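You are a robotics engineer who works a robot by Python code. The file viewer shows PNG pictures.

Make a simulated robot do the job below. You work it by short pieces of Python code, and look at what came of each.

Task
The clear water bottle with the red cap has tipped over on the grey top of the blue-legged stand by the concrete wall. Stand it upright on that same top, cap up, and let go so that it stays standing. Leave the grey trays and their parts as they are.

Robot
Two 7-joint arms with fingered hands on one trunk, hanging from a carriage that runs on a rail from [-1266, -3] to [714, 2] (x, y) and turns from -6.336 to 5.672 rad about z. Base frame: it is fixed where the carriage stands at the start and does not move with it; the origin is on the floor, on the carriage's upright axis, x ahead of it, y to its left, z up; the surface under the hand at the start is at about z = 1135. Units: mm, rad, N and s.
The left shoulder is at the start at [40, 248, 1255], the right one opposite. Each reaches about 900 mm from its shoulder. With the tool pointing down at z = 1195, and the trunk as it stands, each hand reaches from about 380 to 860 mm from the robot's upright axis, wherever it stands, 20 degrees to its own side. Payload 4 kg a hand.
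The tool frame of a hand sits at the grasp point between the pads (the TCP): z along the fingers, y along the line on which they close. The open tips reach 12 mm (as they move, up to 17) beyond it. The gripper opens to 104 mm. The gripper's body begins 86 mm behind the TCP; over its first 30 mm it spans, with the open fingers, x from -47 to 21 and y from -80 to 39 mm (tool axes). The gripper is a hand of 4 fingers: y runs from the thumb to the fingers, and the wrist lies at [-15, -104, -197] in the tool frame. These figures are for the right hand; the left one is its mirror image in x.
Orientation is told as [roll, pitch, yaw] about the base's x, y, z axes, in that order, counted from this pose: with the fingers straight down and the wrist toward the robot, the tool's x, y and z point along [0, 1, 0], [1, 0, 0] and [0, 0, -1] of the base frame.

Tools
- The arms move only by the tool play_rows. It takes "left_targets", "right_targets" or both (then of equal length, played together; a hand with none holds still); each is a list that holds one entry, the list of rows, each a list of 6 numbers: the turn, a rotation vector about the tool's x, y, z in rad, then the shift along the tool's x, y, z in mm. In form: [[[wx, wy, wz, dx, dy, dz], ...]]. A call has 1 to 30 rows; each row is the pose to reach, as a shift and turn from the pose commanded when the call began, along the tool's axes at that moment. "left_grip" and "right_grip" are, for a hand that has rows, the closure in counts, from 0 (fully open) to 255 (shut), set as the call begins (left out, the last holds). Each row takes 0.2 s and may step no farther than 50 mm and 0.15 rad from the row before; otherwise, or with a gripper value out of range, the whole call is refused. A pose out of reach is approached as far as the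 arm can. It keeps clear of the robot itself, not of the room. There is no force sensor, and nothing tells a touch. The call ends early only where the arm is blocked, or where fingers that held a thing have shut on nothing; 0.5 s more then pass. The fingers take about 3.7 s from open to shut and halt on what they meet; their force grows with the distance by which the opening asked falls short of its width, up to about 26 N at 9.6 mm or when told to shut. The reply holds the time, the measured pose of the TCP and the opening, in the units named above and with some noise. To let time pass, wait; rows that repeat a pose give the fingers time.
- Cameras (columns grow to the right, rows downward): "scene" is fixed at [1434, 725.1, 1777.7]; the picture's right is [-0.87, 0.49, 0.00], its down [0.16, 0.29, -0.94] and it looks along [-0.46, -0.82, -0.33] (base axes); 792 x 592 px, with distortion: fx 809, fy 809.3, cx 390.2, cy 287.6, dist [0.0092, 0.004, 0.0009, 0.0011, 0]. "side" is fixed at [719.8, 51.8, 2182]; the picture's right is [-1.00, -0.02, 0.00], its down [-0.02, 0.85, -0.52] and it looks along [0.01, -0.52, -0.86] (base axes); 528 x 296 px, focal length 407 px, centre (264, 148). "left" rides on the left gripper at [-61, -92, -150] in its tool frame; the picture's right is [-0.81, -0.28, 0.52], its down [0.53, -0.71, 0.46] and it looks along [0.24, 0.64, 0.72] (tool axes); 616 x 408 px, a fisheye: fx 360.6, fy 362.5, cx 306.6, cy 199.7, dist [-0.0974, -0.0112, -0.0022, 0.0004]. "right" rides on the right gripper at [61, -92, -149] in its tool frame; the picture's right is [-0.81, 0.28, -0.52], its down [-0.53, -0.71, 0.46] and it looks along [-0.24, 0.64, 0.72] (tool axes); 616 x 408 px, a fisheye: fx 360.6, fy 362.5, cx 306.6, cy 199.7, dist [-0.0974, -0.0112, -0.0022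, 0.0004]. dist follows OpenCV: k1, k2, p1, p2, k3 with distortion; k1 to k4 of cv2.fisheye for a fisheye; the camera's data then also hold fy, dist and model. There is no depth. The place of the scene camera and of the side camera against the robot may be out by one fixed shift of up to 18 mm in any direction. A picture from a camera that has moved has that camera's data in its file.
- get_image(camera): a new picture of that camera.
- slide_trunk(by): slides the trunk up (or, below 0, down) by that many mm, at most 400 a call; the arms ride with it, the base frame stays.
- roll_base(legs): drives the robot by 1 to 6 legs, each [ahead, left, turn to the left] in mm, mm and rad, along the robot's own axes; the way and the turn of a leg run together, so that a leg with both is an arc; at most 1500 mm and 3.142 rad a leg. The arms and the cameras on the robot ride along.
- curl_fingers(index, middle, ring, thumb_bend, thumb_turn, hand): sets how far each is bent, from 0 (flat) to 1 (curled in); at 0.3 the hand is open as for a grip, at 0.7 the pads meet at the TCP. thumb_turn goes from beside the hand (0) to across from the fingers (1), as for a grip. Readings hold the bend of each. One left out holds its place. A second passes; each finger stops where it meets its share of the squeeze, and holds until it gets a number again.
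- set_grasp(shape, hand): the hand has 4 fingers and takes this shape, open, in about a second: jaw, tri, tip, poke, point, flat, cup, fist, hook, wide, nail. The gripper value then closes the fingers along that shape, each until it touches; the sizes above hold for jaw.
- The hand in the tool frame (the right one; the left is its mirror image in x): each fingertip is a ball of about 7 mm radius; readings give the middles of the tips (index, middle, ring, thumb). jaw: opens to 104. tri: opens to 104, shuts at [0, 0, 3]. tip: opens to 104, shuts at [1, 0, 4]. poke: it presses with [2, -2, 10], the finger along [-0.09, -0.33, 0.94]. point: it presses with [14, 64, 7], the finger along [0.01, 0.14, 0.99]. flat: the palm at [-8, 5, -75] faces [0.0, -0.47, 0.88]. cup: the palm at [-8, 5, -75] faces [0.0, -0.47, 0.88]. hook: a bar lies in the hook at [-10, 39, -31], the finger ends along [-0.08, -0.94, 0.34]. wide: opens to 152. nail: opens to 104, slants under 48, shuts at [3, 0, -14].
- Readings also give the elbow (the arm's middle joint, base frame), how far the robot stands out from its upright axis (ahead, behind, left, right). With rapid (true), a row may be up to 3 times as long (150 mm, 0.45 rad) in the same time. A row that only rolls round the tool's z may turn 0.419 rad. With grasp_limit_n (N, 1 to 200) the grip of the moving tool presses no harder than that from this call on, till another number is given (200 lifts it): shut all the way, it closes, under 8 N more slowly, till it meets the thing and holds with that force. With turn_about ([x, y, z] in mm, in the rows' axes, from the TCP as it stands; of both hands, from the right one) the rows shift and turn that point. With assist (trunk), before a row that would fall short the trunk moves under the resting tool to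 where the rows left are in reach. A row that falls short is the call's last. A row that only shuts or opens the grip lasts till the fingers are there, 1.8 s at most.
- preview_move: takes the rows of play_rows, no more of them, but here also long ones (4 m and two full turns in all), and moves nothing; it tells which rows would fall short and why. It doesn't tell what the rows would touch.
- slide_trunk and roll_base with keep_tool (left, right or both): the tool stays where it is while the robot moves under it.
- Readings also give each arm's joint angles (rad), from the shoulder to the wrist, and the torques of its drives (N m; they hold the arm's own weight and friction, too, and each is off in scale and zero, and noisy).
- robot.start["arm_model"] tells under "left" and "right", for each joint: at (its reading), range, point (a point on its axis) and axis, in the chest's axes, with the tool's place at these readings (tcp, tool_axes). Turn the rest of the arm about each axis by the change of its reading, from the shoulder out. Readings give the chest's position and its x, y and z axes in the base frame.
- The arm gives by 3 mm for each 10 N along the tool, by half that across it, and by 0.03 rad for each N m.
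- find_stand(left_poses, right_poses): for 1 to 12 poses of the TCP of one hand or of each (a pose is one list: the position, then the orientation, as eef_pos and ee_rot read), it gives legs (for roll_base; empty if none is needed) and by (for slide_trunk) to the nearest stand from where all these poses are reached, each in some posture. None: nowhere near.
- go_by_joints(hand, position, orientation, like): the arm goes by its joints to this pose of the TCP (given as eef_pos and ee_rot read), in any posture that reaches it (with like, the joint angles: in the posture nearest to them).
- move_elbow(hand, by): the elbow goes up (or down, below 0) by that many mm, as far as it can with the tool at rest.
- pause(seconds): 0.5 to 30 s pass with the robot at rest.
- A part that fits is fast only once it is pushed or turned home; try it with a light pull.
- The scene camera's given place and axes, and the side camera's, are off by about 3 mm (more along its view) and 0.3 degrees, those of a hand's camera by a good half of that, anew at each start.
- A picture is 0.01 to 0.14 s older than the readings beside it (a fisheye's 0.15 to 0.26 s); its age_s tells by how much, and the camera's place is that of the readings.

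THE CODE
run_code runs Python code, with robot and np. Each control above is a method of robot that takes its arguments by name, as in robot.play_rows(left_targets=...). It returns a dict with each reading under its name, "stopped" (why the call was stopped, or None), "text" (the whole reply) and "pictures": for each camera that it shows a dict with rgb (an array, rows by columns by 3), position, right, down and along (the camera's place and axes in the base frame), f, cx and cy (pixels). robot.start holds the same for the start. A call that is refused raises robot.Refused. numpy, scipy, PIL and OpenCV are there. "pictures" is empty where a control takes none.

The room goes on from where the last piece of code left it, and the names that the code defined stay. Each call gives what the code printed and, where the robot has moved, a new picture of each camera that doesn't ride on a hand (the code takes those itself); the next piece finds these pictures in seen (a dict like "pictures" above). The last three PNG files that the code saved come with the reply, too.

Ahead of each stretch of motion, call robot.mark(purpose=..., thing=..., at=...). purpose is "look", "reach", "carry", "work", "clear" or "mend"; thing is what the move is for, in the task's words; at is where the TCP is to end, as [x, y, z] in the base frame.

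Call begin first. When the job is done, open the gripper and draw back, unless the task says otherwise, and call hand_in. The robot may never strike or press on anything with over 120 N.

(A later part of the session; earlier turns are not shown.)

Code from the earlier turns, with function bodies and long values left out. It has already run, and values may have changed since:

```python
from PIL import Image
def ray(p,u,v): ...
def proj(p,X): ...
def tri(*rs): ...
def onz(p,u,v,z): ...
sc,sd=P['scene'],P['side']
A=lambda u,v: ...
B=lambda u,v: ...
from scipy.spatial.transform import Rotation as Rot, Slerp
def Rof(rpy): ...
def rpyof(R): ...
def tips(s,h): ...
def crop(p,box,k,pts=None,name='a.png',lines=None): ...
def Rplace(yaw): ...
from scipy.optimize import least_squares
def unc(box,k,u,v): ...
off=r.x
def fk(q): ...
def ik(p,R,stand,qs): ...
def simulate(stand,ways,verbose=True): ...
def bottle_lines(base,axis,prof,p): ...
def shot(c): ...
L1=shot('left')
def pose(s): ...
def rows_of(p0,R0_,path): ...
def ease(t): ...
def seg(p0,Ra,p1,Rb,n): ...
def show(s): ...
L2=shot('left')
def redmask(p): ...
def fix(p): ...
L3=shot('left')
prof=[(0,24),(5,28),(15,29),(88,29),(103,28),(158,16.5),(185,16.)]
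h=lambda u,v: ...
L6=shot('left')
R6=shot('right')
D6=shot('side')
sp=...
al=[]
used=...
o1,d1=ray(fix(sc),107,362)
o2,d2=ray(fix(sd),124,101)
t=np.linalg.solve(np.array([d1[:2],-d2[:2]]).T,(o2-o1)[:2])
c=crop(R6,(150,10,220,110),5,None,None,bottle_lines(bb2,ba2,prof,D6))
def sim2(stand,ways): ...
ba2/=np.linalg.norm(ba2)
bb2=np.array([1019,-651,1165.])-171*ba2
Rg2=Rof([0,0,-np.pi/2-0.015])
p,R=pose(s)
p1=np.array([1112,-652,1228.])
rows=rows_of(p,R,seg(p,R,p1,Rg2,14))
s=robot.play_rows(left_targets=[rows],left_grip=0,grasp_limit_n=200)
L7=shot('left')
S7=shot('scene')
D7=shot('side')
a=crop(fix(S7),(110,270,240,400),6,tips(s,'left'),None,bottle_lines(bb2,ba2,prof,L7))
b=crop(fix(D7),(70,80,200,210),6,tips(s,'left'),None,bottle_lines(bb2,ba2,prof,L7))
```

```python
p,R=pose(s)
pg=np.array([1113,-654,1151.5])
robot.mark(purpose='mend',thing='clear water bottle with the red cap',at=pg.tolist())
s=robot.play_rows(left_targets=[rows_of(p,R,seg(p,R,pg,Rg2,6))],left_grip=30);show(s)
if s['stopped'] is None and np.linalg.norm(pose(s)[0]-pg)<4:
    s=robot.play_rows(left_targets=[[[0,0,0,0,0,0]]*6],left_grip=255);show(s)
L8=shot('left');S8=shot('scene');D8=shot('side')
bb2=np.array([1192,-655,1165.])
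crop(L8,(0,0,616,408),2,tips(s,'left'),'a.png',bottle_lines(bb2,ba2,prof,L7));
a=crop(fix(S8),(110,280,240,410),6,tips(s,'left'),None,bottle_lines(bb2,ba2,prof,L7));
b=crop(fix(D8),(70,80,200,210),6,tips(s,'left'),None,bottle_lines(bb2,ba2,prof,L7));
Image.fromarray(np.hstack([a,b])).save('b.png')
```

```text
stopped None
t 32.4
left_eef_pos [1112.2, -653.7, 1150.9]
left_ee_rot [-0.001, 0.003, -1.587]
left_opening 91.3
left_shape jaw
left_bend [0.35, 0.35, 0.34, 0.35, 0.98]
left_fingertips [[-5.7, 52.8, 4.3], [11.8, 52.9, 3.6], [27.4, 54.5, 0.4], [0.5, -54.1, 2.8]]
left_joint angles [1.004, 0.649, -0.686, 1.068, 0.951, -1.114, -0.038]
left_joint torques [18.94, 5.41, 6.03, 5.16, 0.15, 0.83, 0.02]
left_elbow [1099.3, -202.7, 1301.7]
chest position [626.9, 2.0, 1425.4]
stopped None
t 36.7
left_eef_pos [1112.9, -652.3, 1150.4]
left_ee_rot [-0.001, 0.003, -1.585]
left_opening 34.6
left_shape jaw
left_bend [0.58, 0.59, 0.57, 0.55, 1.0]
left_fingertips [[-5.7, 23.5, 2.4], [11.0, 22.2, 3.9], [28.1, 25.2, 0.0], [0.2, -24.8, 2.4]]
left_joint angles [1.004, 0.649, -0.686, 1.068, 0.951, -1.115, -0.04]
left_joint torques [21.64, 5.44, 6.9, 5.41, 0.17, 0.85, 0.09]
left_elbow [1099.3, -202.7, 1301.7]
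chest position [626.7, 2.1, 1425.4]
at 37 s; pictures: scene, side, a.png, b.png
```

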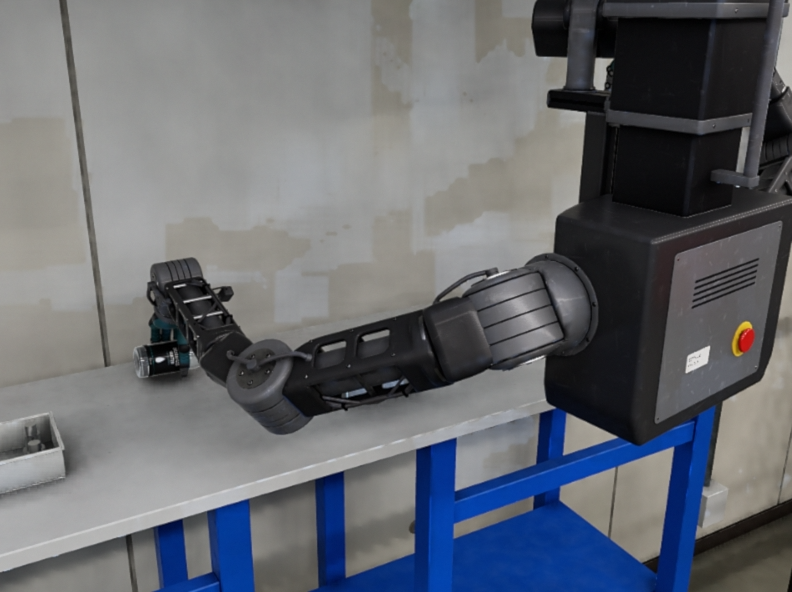

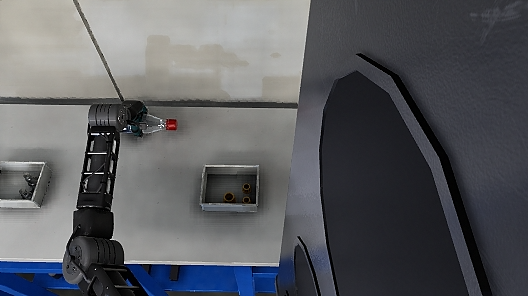

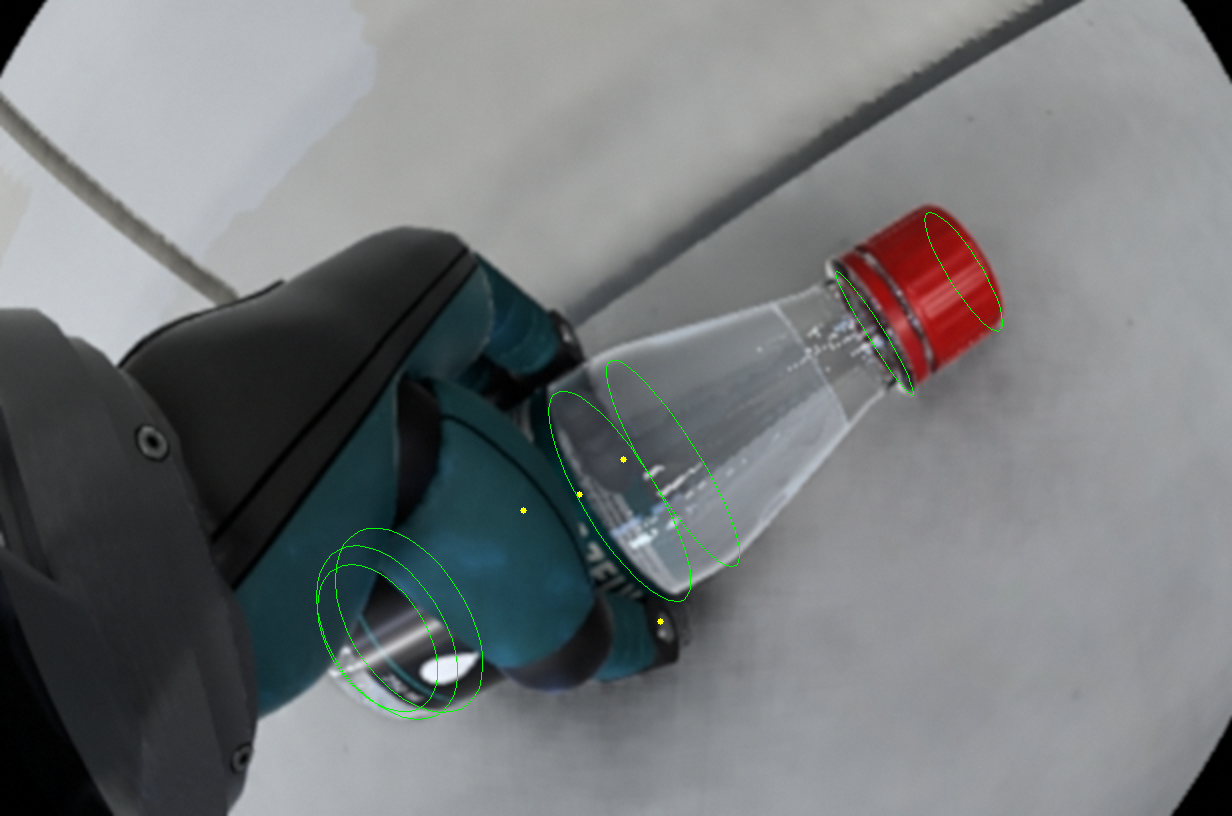

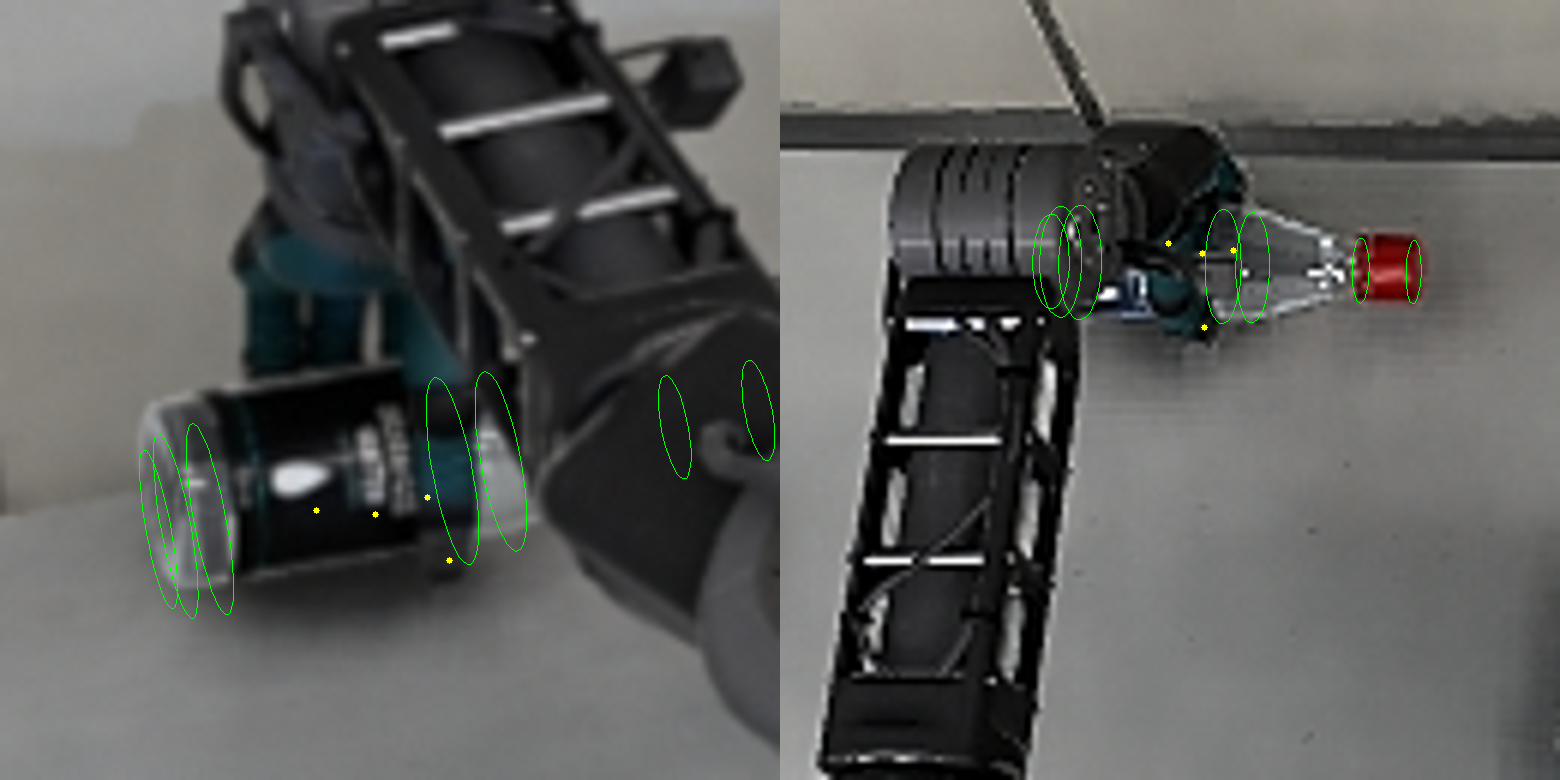

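```python
L8b=shot('left');print(redmask(L8)[1:],redmask(L8b)[1:])
p,R=pose(s)
Rp=Rplace(1.4);ph=np.array([1180,-412,1238.])
sl=Slerp([0,1],Rot.from_matrix([R,Rp]))
N=28;path=[]
for i in range(1,N+1):
    tr_=ease(max(0,(i-7)/(N-7)));tp=ease(min(1,max(0,(i-3)/(N-6))))
    z=np.interp(i,[0,1,2,3,4,6,8,10,13,17,22,28],[p[2],1153,1158,1165,1174,1193,1210,1224,1240,1250,1248,ph[2]])
    pp=p+(ph-p)*tp;pp[2]=z
    path.append((pp,sl(min(tr_,1)).as_matrix()))
q=np.array(s['left_joint angles']);stand=(626.8,-1.398,1425.4);Rl=R
for pp,RR in path:
    q,e,J=ik(pp,RR,stand,q);a=RR[:,0]
    low=(pp+RR@np.array([80,0,-20]))[2]-29*np.sqrt(1-min(1,a[2]**2))
    print(pp.round(),'step %.3f low %.0f'%(Rot.from_matrix(Rl.T@RR).magnitude(),low-1136),'wrist',J[5].round(),'elbow',J[3].round(),q);Rl=RR
rows=rows_of(p,R,path)
print(robot.preview_move(left_targets=[rows])['text'])
```

```text
(array([464.97, 143.17]), array([ 422,  103,   80,   88, 4049], dtype=int32)) (array([465.04, 143.21]), array([ 422,  103,   80,   88, 4028], dtype=int32))
[1113. -652. 1153.] step 0.000 low 8 wrist [1130. -549. 1351.] elbow [1100. -201. 1301.] [ 1.    0.66 -0.68  1.08  0.95 -1.12 -0.03]
[1113. -652. 1158.] step 0.000 low 13 wrist [1130. -549. 1356.] elbow [1100. -201. 1302.] [ 1.01  0.66 -0.68  1.09  0.95 -1.13 -0.03]
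[1113. -652. 1165.] step 0.000 low 20 wrist [1130. -549. 1363.] elbow [1101. -202. 1305.] [ 1.02  0.66 -0.68  1.09  0.95 -1.14 -0.03]
[1114. -648. 1174.] step 0.000 low 29 wrist [1131. -544. 1372.] elbow [1105. -198. 1307.] [ 1.02  0.68 -0.68  1.12  0.96 -1.16 -0.02]
[1116. -641. 1184.] step 0.000 low 38 wrist [1133. -537. 1381.] elbow [1111. -193. 1308.] [ 1.01  0.7  -0.67  1.16  0.97 -1.19 -0.  ]
[1118. -633. 1193.] step 0.000 low 48 wrist [1135. -529. 1391.] elbow [1117. -186. 1310.] [ 1.01  0.73 -0.66  1.2   0.98 -1.21  0.01]
[1121. -623. 1202.] step 0.000 low 56 wrist [1138. -520. 1399.] elbow [1124. -178. 1311.] [ 0.99  0.76 -0.65  1.25  0.99 -1.23  0.02]
[1124. -613. 1210.] step 0.042 low 63 wrist [1143. -504. 1405.] elbow [1132. -165. 1309.] [ 0.96  0.8  -0.62  1.31  1.01 -1.22  0.06]
[1127. -601. 1217.] step 0.058 low 67 wrist [1150. -486. 1407.] elbow [1142. -148. 1307.] [ 0.91  0.85 -0.58  1.38  1.04 -1.21  0.12]
[1131. -588. 1224.] step 0.073 low 70 wrist [1158. -465. 1409.] elbow [1151. -128. 1305.] [ 0.85  0.91 -0.53  1.46  1.07 -1.17  0.18]
[1135. -575. 1229.] step 0.085 low 70 wrist [1166. -442. 1407.] elbow [1161. -104. 1304.] [ 0.76  0.97 -0.47  1.53  1.1  -1.12  0.26]
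[1138. -561. 1235.] step 0.096 low 70 wrist [1173. -417. 1403.] elbow [1170.  -79. 1304.] [ 0.66  1.04 -0.4   1.61  1.14 -1.05  0.34]
[1142. -547. 1240.] step 0.106 low 70 wrist [1180. -392. 1397.] elbow [1177.  -50. 1308.] [ 0.54  1.1  -0.32  1.68  1.17 -0.96  0.44]
[1146. -532. 1242.] step 0.113 low 66 wrist [1185. -366. 1387.] elbow [1183.  -21. 1313.] [ 0.37  1.17 -0.21  1.75  1.19 -0.85  0.54]
[1150. -518. 1245.] step 0.119 low 62 wrist [1188. -340. 1376.] elbow [1184.    7. 1313.] [ 0.16  1.2  -0.03  1.82  1.19 -0.75  0.65]
[1154. -503. 1248.] step 0.124 low 58 wrist [1189. -315. 1364.] elbow [1173.   29. 1289.] [-0.04  1.13  0.17  1.88  1.14 -0.72  0.72]
[1158. -490. 1250.] step 0.126 low 55 wrist [1189. -292. 1350.] elbow [1156.   48. 1261.] [-0.16  1.02  0.32  1.93  1.08 -0.7   0.78]
[1162. -476. 1250.] step 0.127 low 49 wrist [1186. -270. 1334.] elbow [1135.   64. 1234.] [-0.23  0.91  0.41  1.98  1.02 -0.68  0.84]
[1166. -463. 1249.] step 0.126 low 44 wrist [1181. -251. 1318.] elbow [1111.   77. 1210.] [-0.28  0.8   0.47  2.03  0.97 -0.65  0.9 ]
[1169. -452. 1249.] step 0.124 low 39 wrist [1175. -235. 1303.] elbow [1085.   87. 1188.] [-0.3   0.69  0.51  2.07  0.92 -0.62  0.95]
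[1172. -441. 1248.] step 0.119 low 36 wrist [1167. -221. 1288.] elbow [1058.   92. 1168.] [-0.32  0.58  0.54  2.1   0.87 -0.59  1.  ]
[1175. -431. 1248.] step 0.113 low 33 wrist [1159. -210. 1275.] elbow [1030.   94. 1152.] [-0.32  0.48  0.56  2.13  0.82 -0.57  1.05]
[1177. -423. 1246.] step 0.106 low 30 wrist [1150. -202. 1263.] elbow [1002.   93. 1138.] [-0.32  0.39  0.58  2.15  0.78 -0.55  1.08]
[1179. -417. 1245.] step 0.096 low 28 wrist [1140. -196. 1252.] elbow [ 976.   90. 1127.] [-0.31  0.3   0.58  2.16  0.74 -0.53  1.12]
[1180. -412. 1243.] step 0.085 low 26 wrist [1132. -194. 1243.] elbow [ 952.   84. 1118.] [-0.29  0.22  0.59  2.18  0.7  -0.51  1.15]
[1180. -412. 1241.] step 0.073 low 25 wrist [1123. -196. 1235.] elbow [ 931.   73. 1111.] [-0.27  0.14  0.59  2.18  0.66 -0.5   1.17]
[1180. -412. 1240.] step 0.058 low 23 wrist [1116. -198. 1229.] elbow [ 913.   64. 1107.] [-0.25  0.09  0.59  2.18  0.63 -0.49  1.18]
[1180. -412. 1238.] step 0.042 low 22 wrist [1110. -200. 1224.] elbow [ 901.   58. 1105.] [-0.23  0.05  0.59  2.18  0.61 -0.48  1.19]
every row is in reach
left fingertips at the last pose, as now bent (base frame): [[1203.0, -421.0, 1243.0], [1202.0, -422.0, 1226.0], [1205.0, -418.0, 1209.0], [1156.0, -411.0, 1238.0]]
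at 37 s; pictures: scene, side
```

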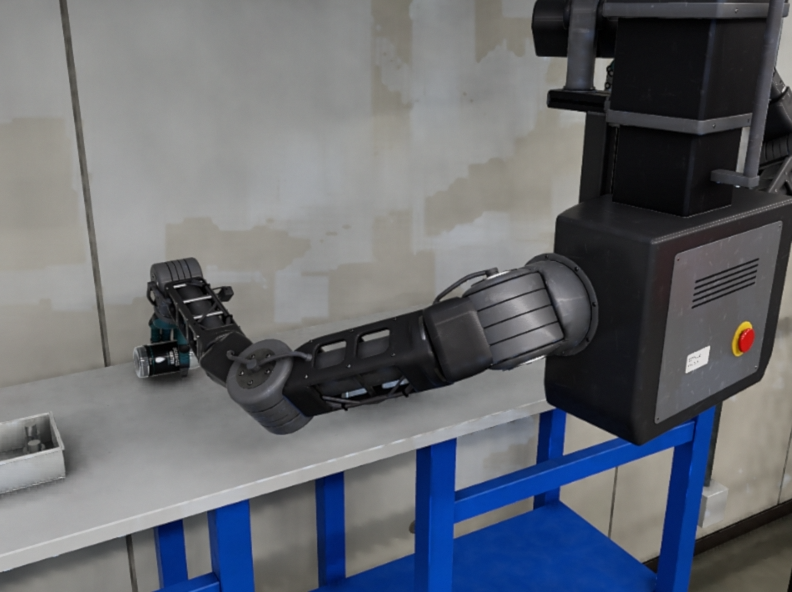

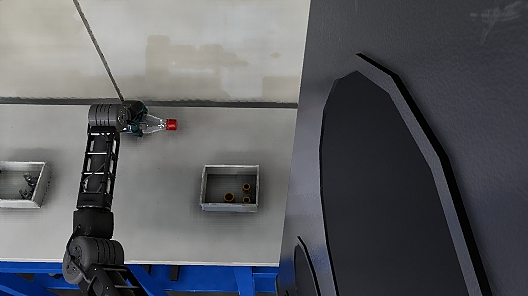

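```python
robot.mark(purpose='carry',thing='clear water bottle with the red cap',at=[1180,-412,1215])
s=robot.play_rows(left_targets=[rows]);show(s)
L9=shot('left');S9=shot('scene');D9=shot('side')
p,R=pose(s)
bt=np.array([79,1,-20.]);at_=np.array([-1,0,0.])
def views(L,S,D,lines=True):
    p,R=pose(s);ln=bottle_lines(p+R@bt,R@at_,prof,L) if lines else None
    crop(L,(0,0,616,408),2,None,'a.png',ln);
    crop(fix(S),(130,290,270,470),6,tips(s,'left'),'b.png',ln);
    crop(fix(D),(50,160,150,250),10,tips(s,'left'),'c.png',ln);
views(L9,S9,D9)
print(redmask(L8)[1:],redmask(L9)[1:])
```

```text
stopped None
t 43.5
left_eef_pos [1179.7, -413.6, 1236.9]
left_ee_rot [-1.573, 0.016, -0.173]
left_opening 34.6
left_shape jaw
left_bend [0.58, 0.59, 0.58, 0.55, 1.0]
left_fingertips [[-5.7, 23.5, 2.4], [10.9, 22.6, 2.8], [27.9, 24.3, -1.6], [0.2, -24.8, 2.4]]
left_joint angles [-0.281, 0.134, 0.543, 2.168, 0.504, -0.419, 1.379]
left_joint torques [5.07, 8.35, 2.2, 10.17, 0.21, 1.5, -0.01]
left_elbow [926.7, 77.8, 1113.2]
chest position [626.7, 2.2, 1425.4]
(array([464.97, 143.17]), array([ 422,  103,   80,   88, 4049], dtype=int32)) (array([463.57, 141.4 ]), array([ 419,  101,   82,   88, 4077], dtype=int32))
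at 44 s; pictures: scene, side, a.png, b.png, c.png
```

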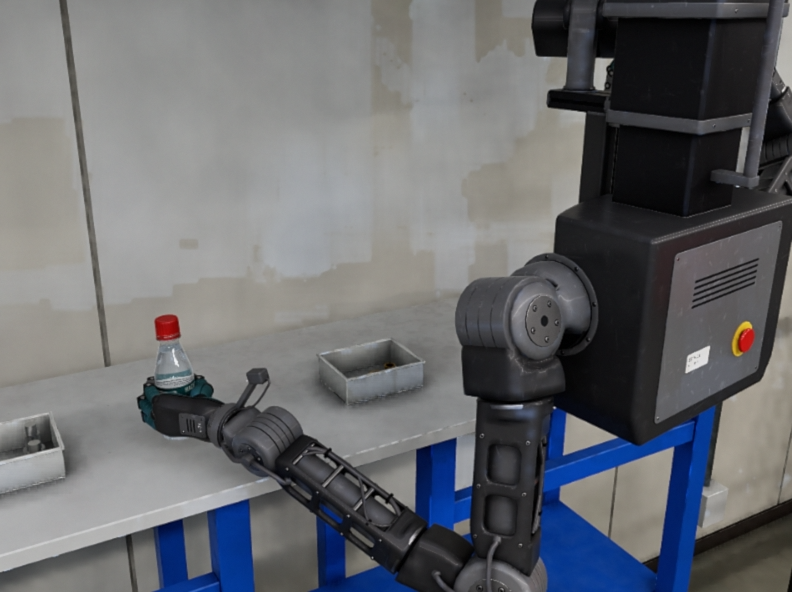

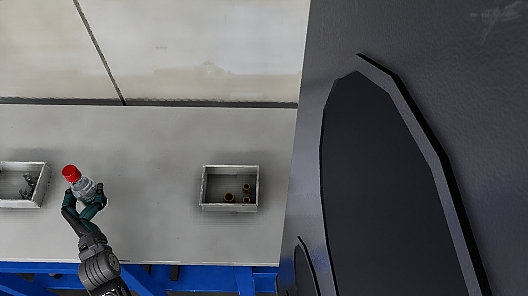

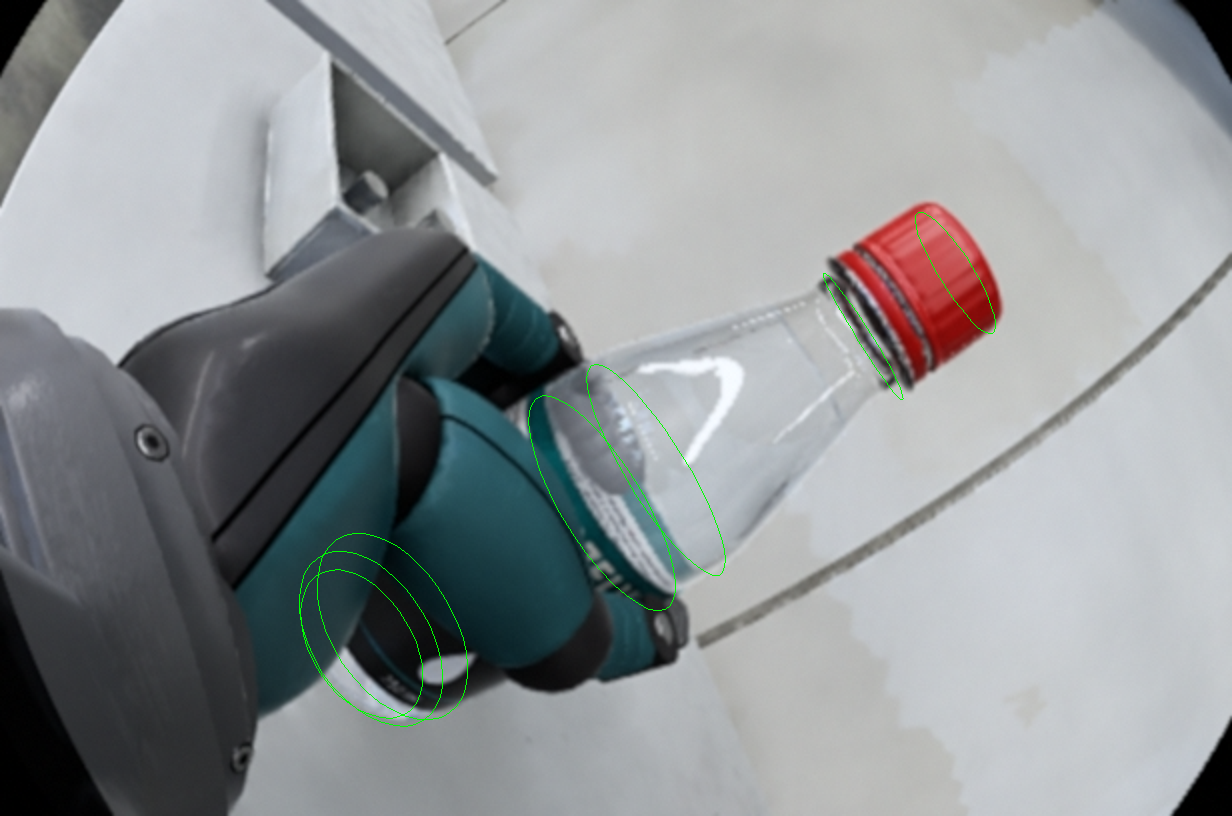

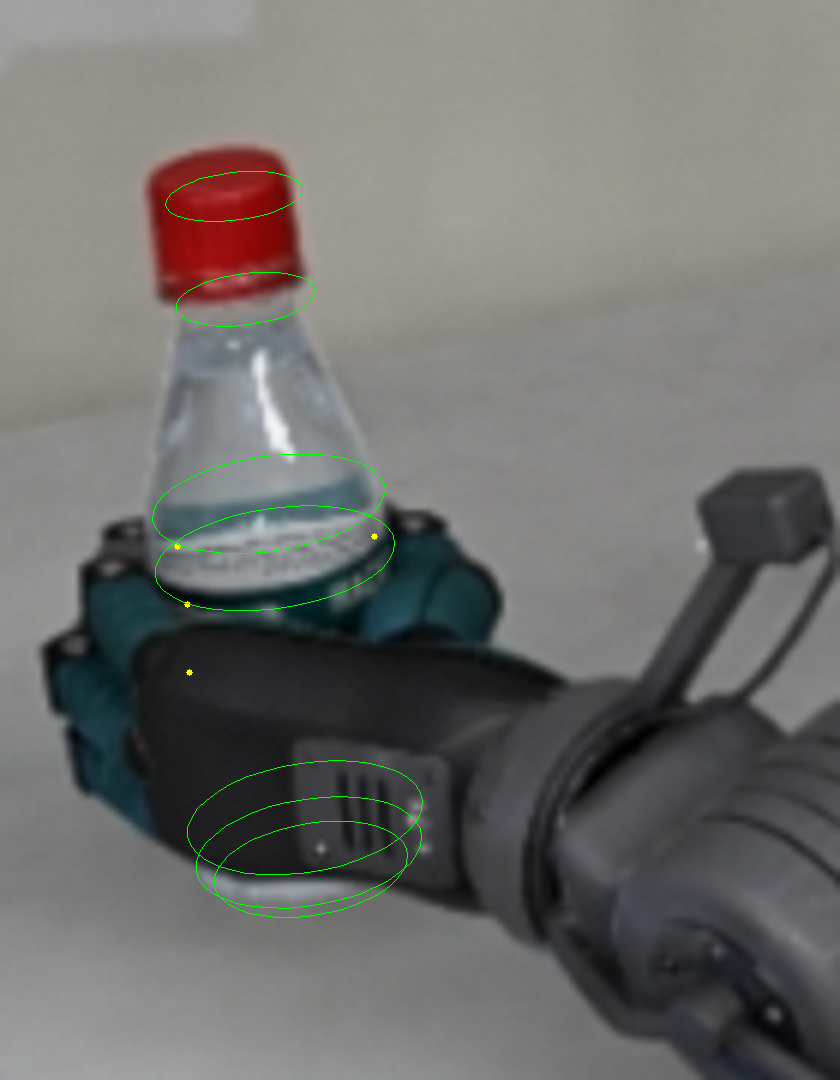

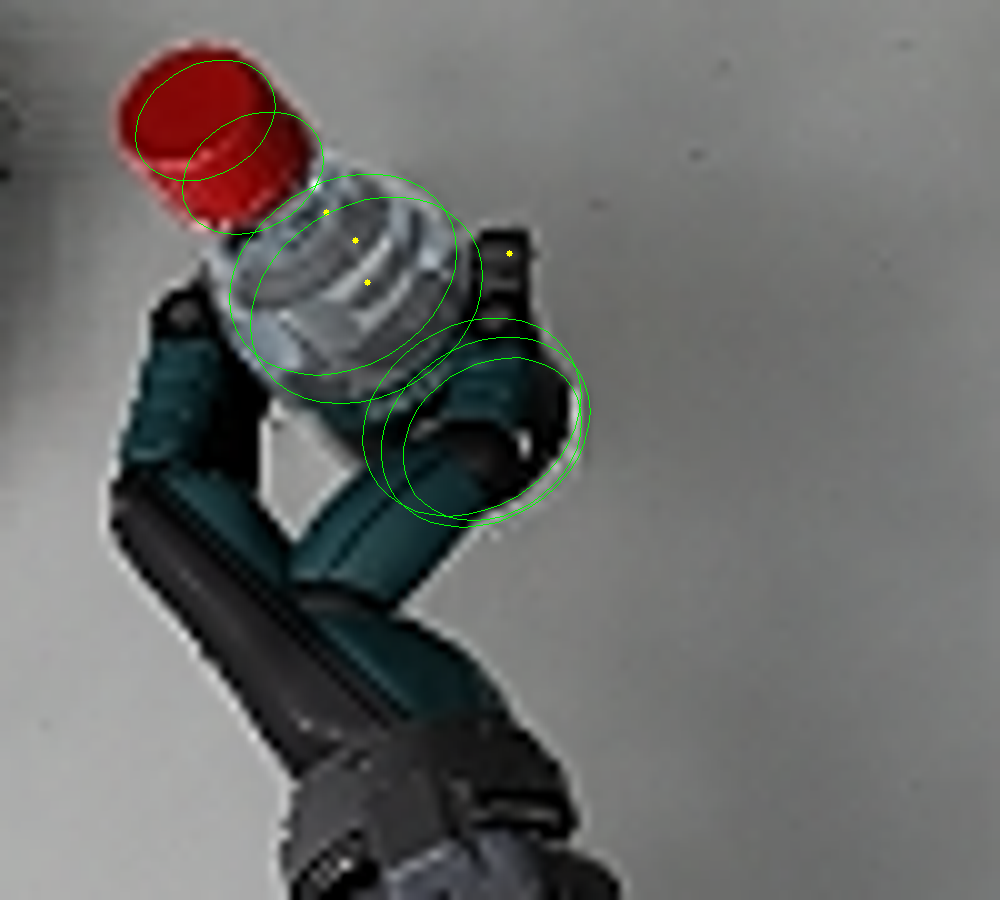

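```python
def fix2(p_):
    q=dict(p_);q['position']=np.array(p_['position'])-off-np.array([1.5,0,1.5]);return q
Sx,Dx=fix2(S9),fix(D9)
cap,e=tri(*[ray(p_,*redmask(p_)[1]) for p_ in (L9,Sx,Dx)]);print('cap',cap,e,R.T@(cap-p))
silh=[(Sx,unc((130,290),6,*uv)) for uv in [(145,550),(391,520),(199,880),(290,905),(240,903)]]+[(Dx,unc((50,160),10,*uv)) for uv in [(585,420),(545,500),(490,523)]]+[(L9,h(*uv)) for uv in [(324,675),(358,707),(410,723),(490,689)]]
def hullres(x):
    a=np.array([x[3],x[4],1.]);a/=np.linalg.norm(a);r=[]
    X=np.vstack(bottle_lines(x[:3],a,[(0,23),(4,27),(10,28.5),(100,28.5)],None))
    for p_,uv in silh:
        from scipy.spatial import ConvexHull
        H=ConvexHull(proj(p_,X));d=(H.equations[:,:2]@np.array(uv)+H.equations[:,2]).max()
        r.append(d*np.linalg.norm(x[:3]-p_['position'])/p_['f'])
    return np.r_[r,1.5*(x[:3]+171*a-cap)]
r=least_squares(hullres,np.r_[p+R@bt,0,0],diff_step=None,x_scale=[1,1,1,.01,.01]);print(r.x[:3],r.x[3:]*1000,r.fun)
base=r.x[:3];axis=np.r_[r.x[3:],1];axis/=np.linalg.norm(axis)
bt=R.T@(base-p);at_=R.T@axis;print(bt,at_*1000)
views(L9,S9,D9)
```

```text
cap [1187.46 -393.31 1335.08] [np.float64(0.6286329097700303), np.float64(0.6987732907688701), np.float64(0.16641959800959855)] [-98.28   2.58 -21.1 ]
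[1182.09 -389.19 1162.35] [ 30.36 -23.29] [ 0.75  1.58  2.28  0.83  1.94  1.43  0.89 -1.56  0.4   0.17  0.7   0.55
 -0.28  0.21 -2.79]
[ 74.52  -0.66 -24.62] [-999.64   17.9    19.91]
at 44 s; pictures: a.png, b.png, c.png
```

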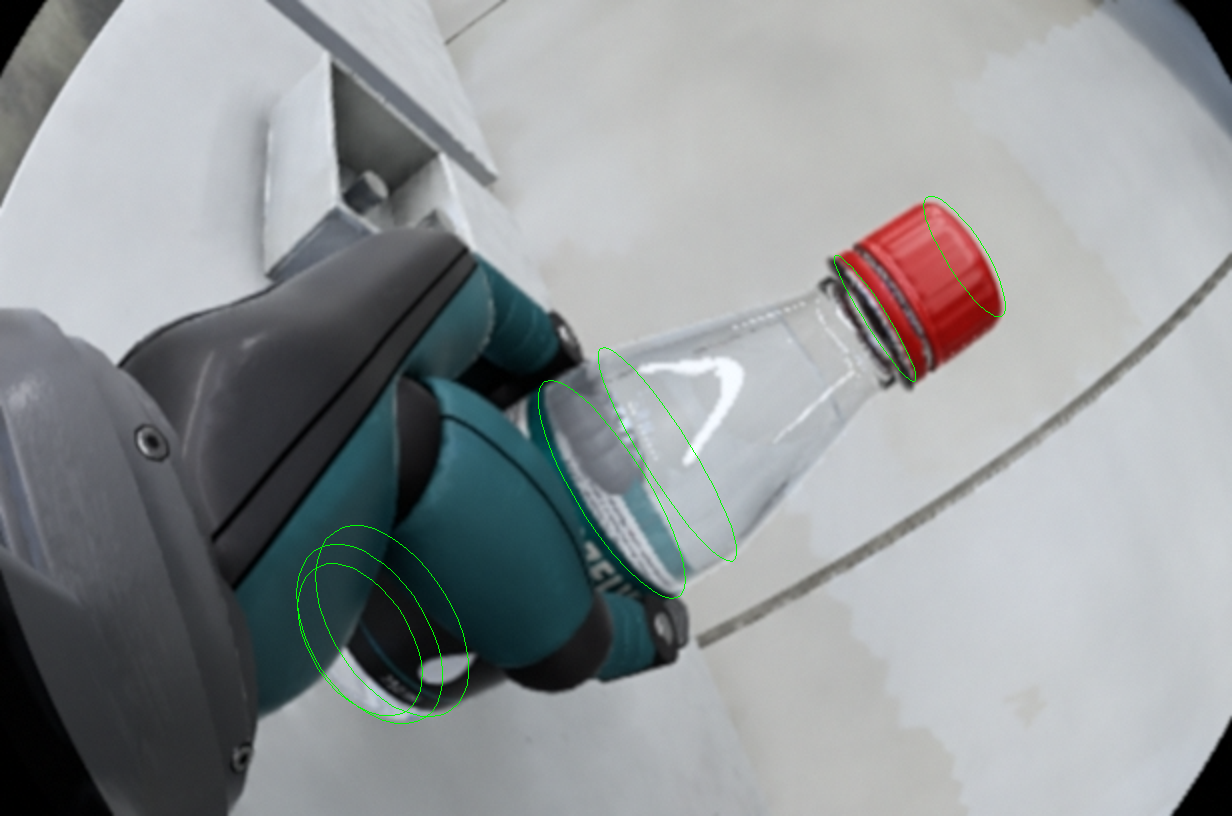

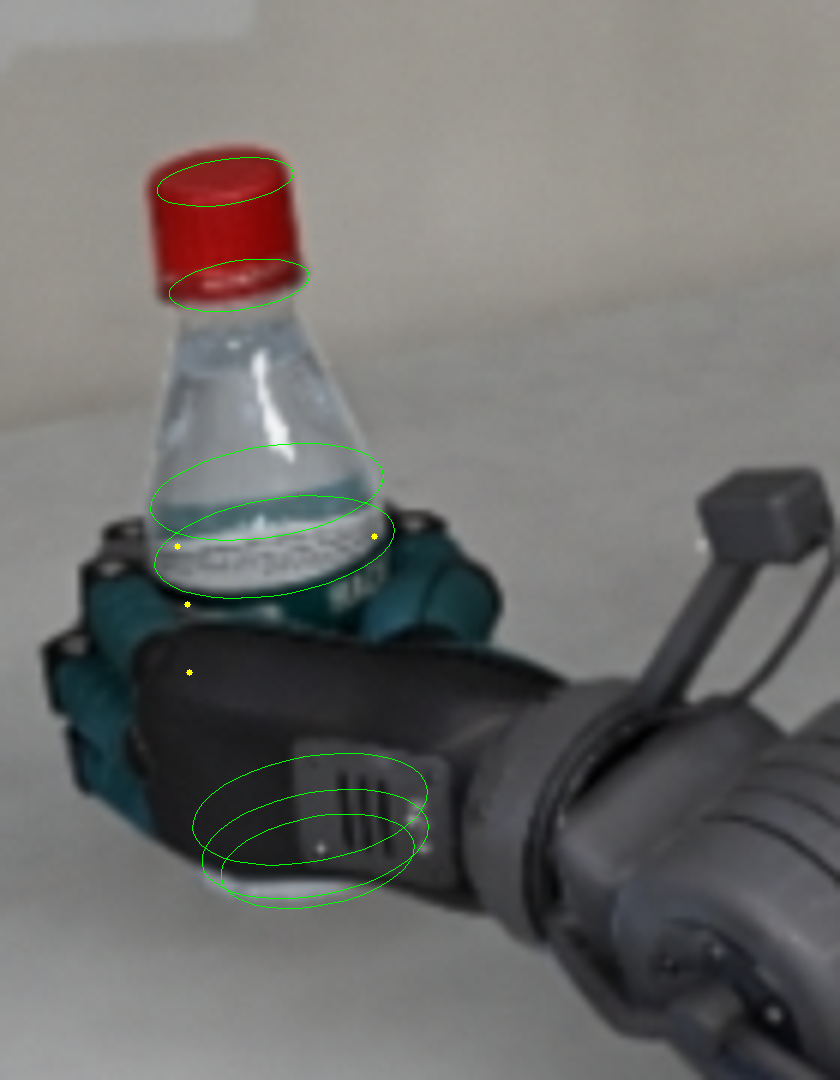

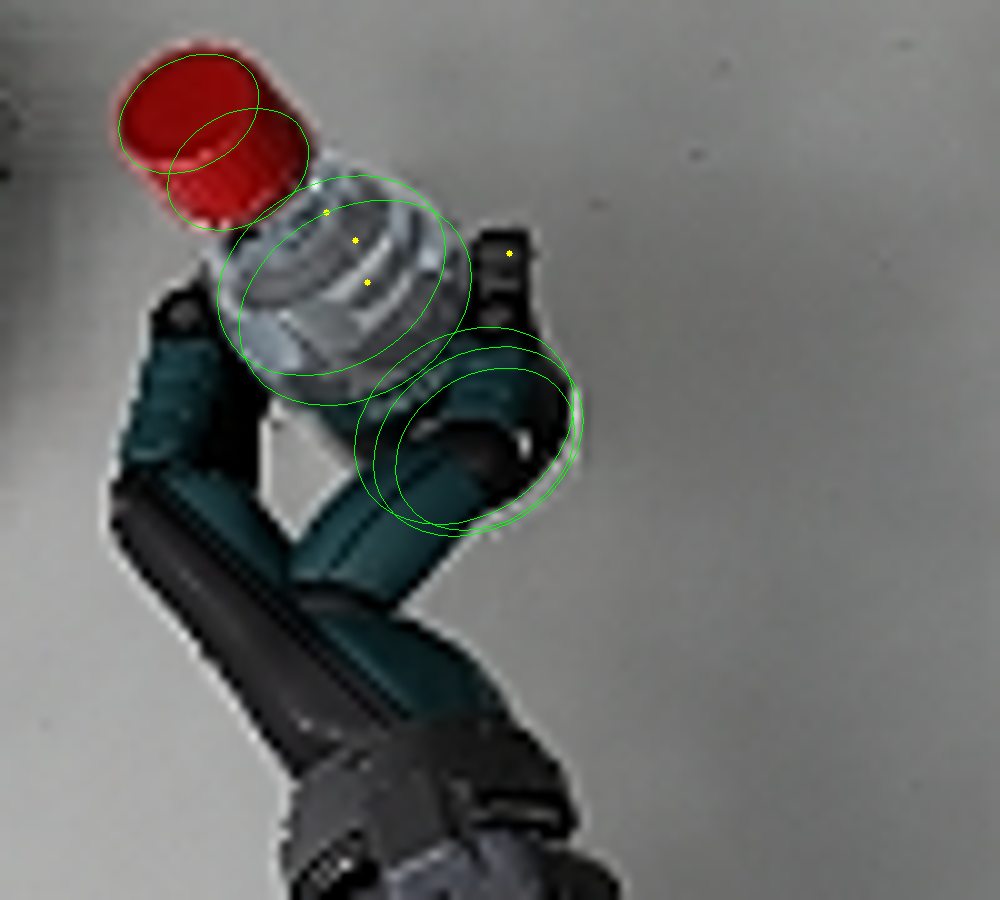

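```python
p,R=pose(s)
a=np.array([.03,-.018,1]);a/=np.linalg.norm(a)
Rc=Rot.from_rotvec(np.cross(a,[0,0,1])).as_matrix()@R
sl=Slerp([0,1],Rot.from_matrix([R,Rc]))
path=[(p-np.array([0,0,d]),sl(t).as_matrix()) for d,t in zip([3,8,13,17.5,21,23.5,25,26],[.15,.4,.7,.9,1,1,1,1])]
robot.mark(purpose='carry',thing='clear water bottle with the red cap',at=path[-1][0].tolist())
s=robot.play_rows(left_targets=[rows_of(p,R,path)]);show(s);print(rpyof(Rc)*1000)
L10=shot('left');S10=shot('scene');D10=shot('side')
views(L10,S10,D10,False)
print(redmask(L9)[1:],redmask(L10)[1:])
print(tri(*[ray(p_,*redmask(p_)[1]) for p_ in (L10,fix2(S10),fix(D10))]))
```

```text
stopped None
t 45.6
left_eef_pos [1180.5, -412.8, 1212.0]
left_ee_rot [-1.585, -0.018, -0.174]
left_opening 34.6
left_shape jaw
left_bend [0.58, 0.59, 0.58, 0.55, 1.0]
left_fingertips [[-5.7, 23.5, 2.4], [10.9, 22.6, 2.8], [27.9, 24.3, -1.6], [0.2, -24.8, 2.4]]
left_joint angles [-0.319, 0.15, 0.51, 2.103, 0.529, -0.29, 1.342]
left_joint torques [4.05, 7.68, 1.92, 8.69, -0.08, 1.17, -0.03]
left_elbow [929.8, 89.4, 1114.8]
chest position [626.8, 2.0, 1425.5]
[-1585.56   -16.63  -173.  ]
(array([463.57, 141.4 ]), array([ 419,  101,   82,   88, 4077], dtype=int32)) (array([463.27, 140.73]), array([ 419,  101,   82,   88, 4094], dtype=int32))
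(array([1185.58, -392.29, 1308.39]), [np.float64(0.27497577297963227), np.float64(0.14899919735140157), np.float64(0.3824682068841907)])
at 46 s; pictures: scene, side, a.png, b.png, c.png
```

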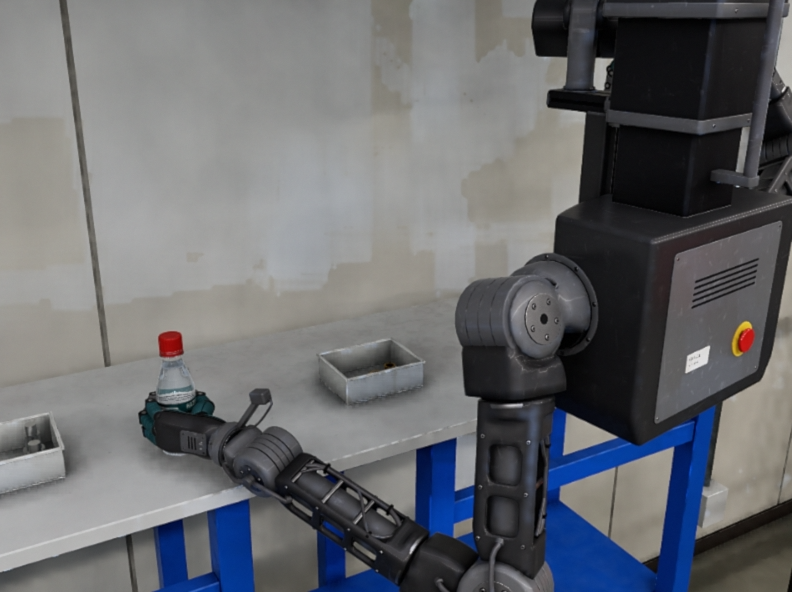

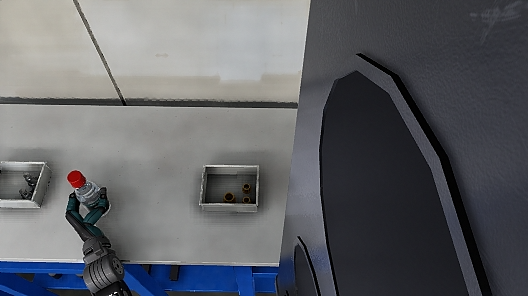

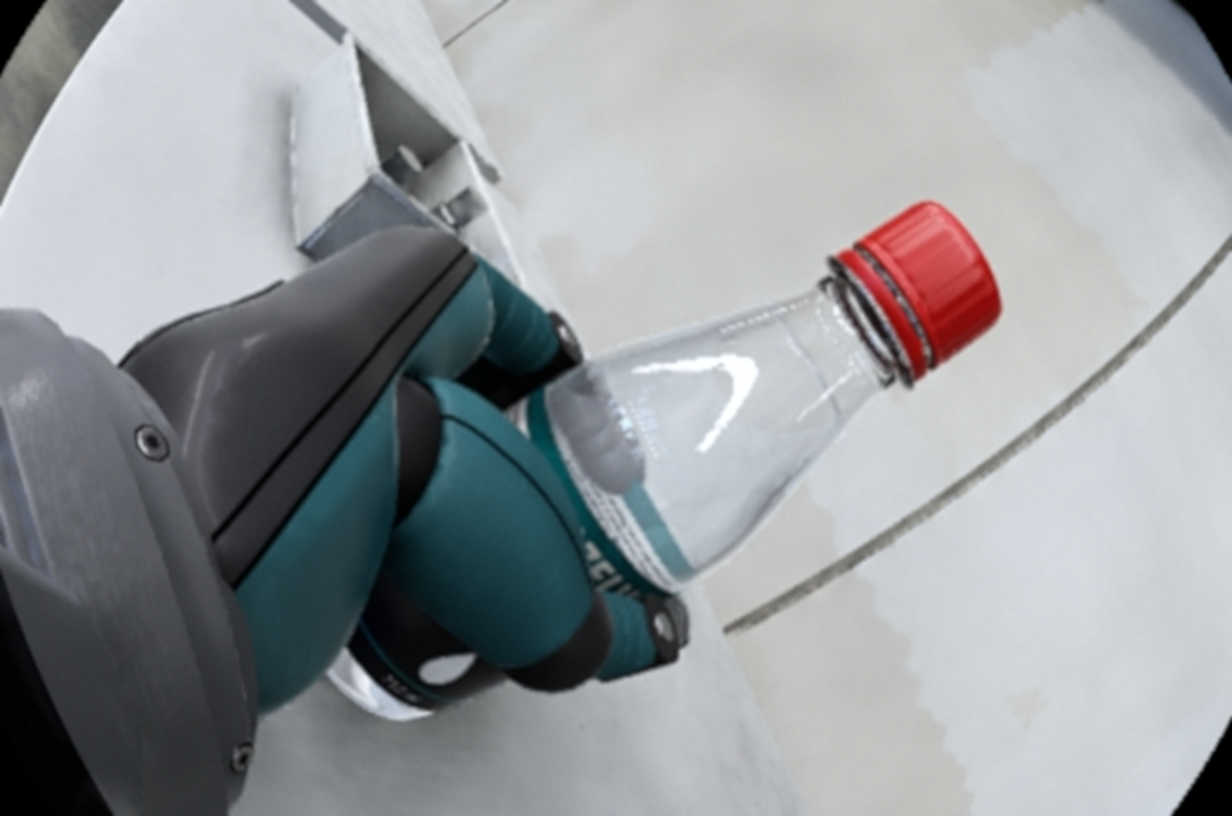

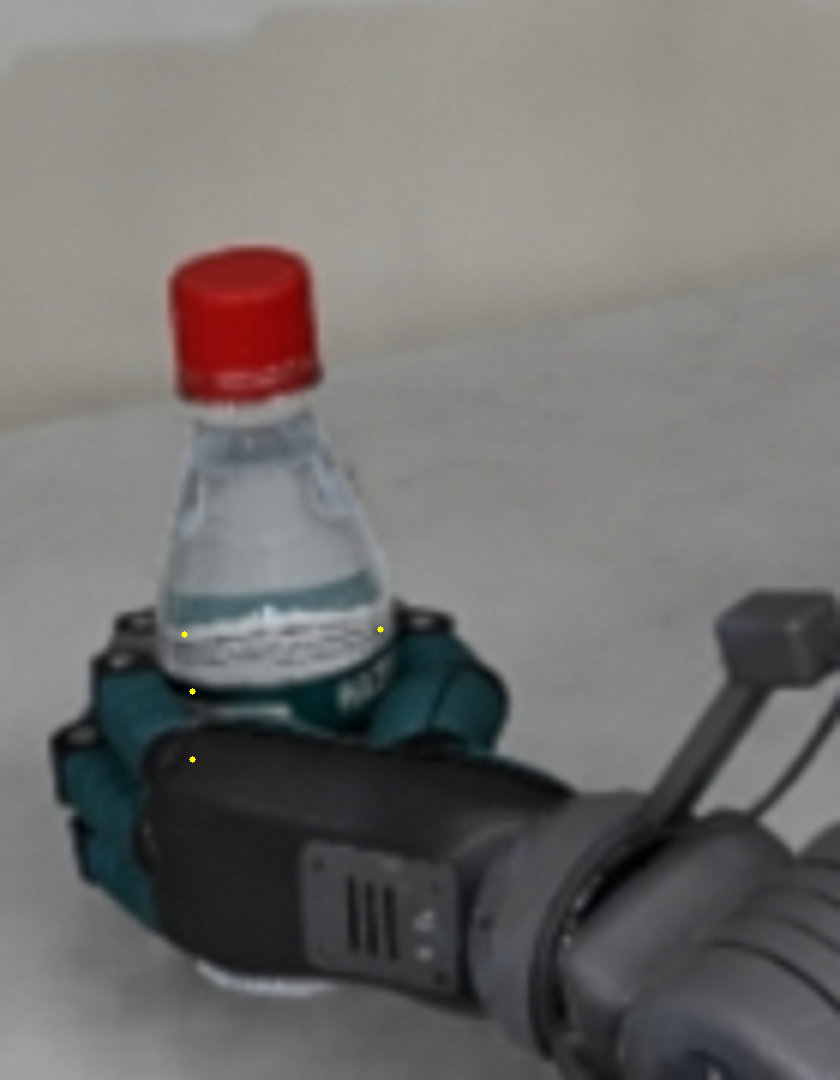

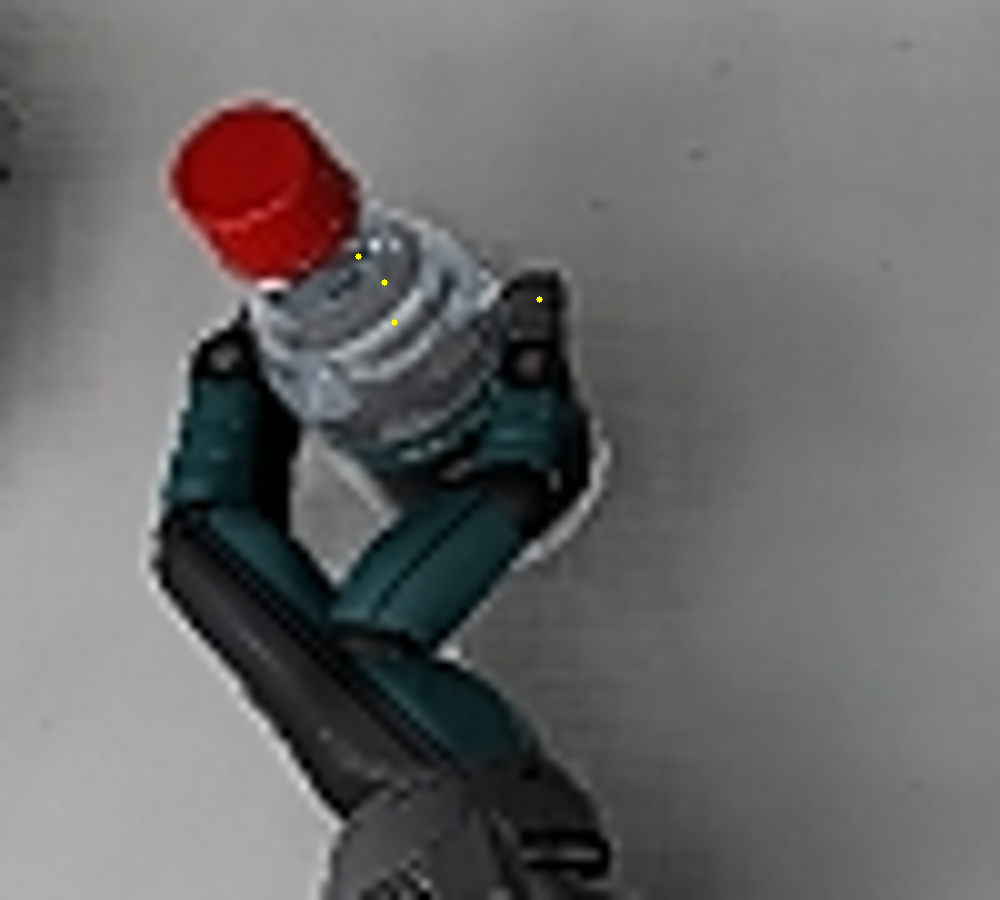

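```python
p,R=pose(s)
zb=R[:,2].copy();zb[2]=0;zb/=np.linalg.norm(zb)
path=[(p-zb*140*ease(t)+np.array([0,0,70*ease(t)**2]),R) for t in np.linspace(0,1,10)[1:]]
robot.mark(purpose='clear',thing='clear water bottle with the red cap',at=path[-1][0].tolist())
s=robot.play_rows(left_targets=[[[0,0,0,0,0,0]]],left_grip=0);show(s)
L11=shot('left');S11=shot('scene');D11=shot('side')
views(L11,S11,D11,False)
print(tri(*[ray(p_,*redmask(p_)[1]) for p_ in (L11,fix2(S11),fix(D11))]))
rows=rows_of(p,R,path)
print(robot.preview_move(left_targets=[rows])['text'])
```

```text
stopped None
t 47.3
left_eef_pos [1180.6, -412.8, 1211.9]
left_ee_rot [-1.582, -0.018, -0.174]
left_opening 95.0
left_shape jaw
left_bend [0.31, 0.3, 0.3, 0.35, 0.97]
left_fingertips [[-7.9, 58.8, 3.6], [10.8, 59.5, 3.8], [28.2, 59.7, 0.7], [0.5, -58.9, 0.8]]
left_joint angles [-0.319, 0.15, 0.51, 2.105, 0.527, -0.293, 1.342]
left_joint torques [3.2, 5.96, 1.32, 8.14, 0.02, 0.88, -0.16]
left_elbow [929.8, 89.4, 1114.8]
chest position [626.8, 2.0, 1425.4]
(array([1185.26, -389.1 , 1308.12]), [np.float64(0.1382648891697158), np.float64(0.37422843180535004), np.float64(0.3480307102087703)])
every row is in reach
left fingertips at the last pose, as now bent (base frame): [[1262.0, -289.0, 1290.0], [1262.0, -290.0, 1272.0], [1264.0, -287.0, 1255.0], [1147.0, -267.0, 1280.0]]
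at 48 s; pictures: scene, side, a.png, b.png, c.png
```

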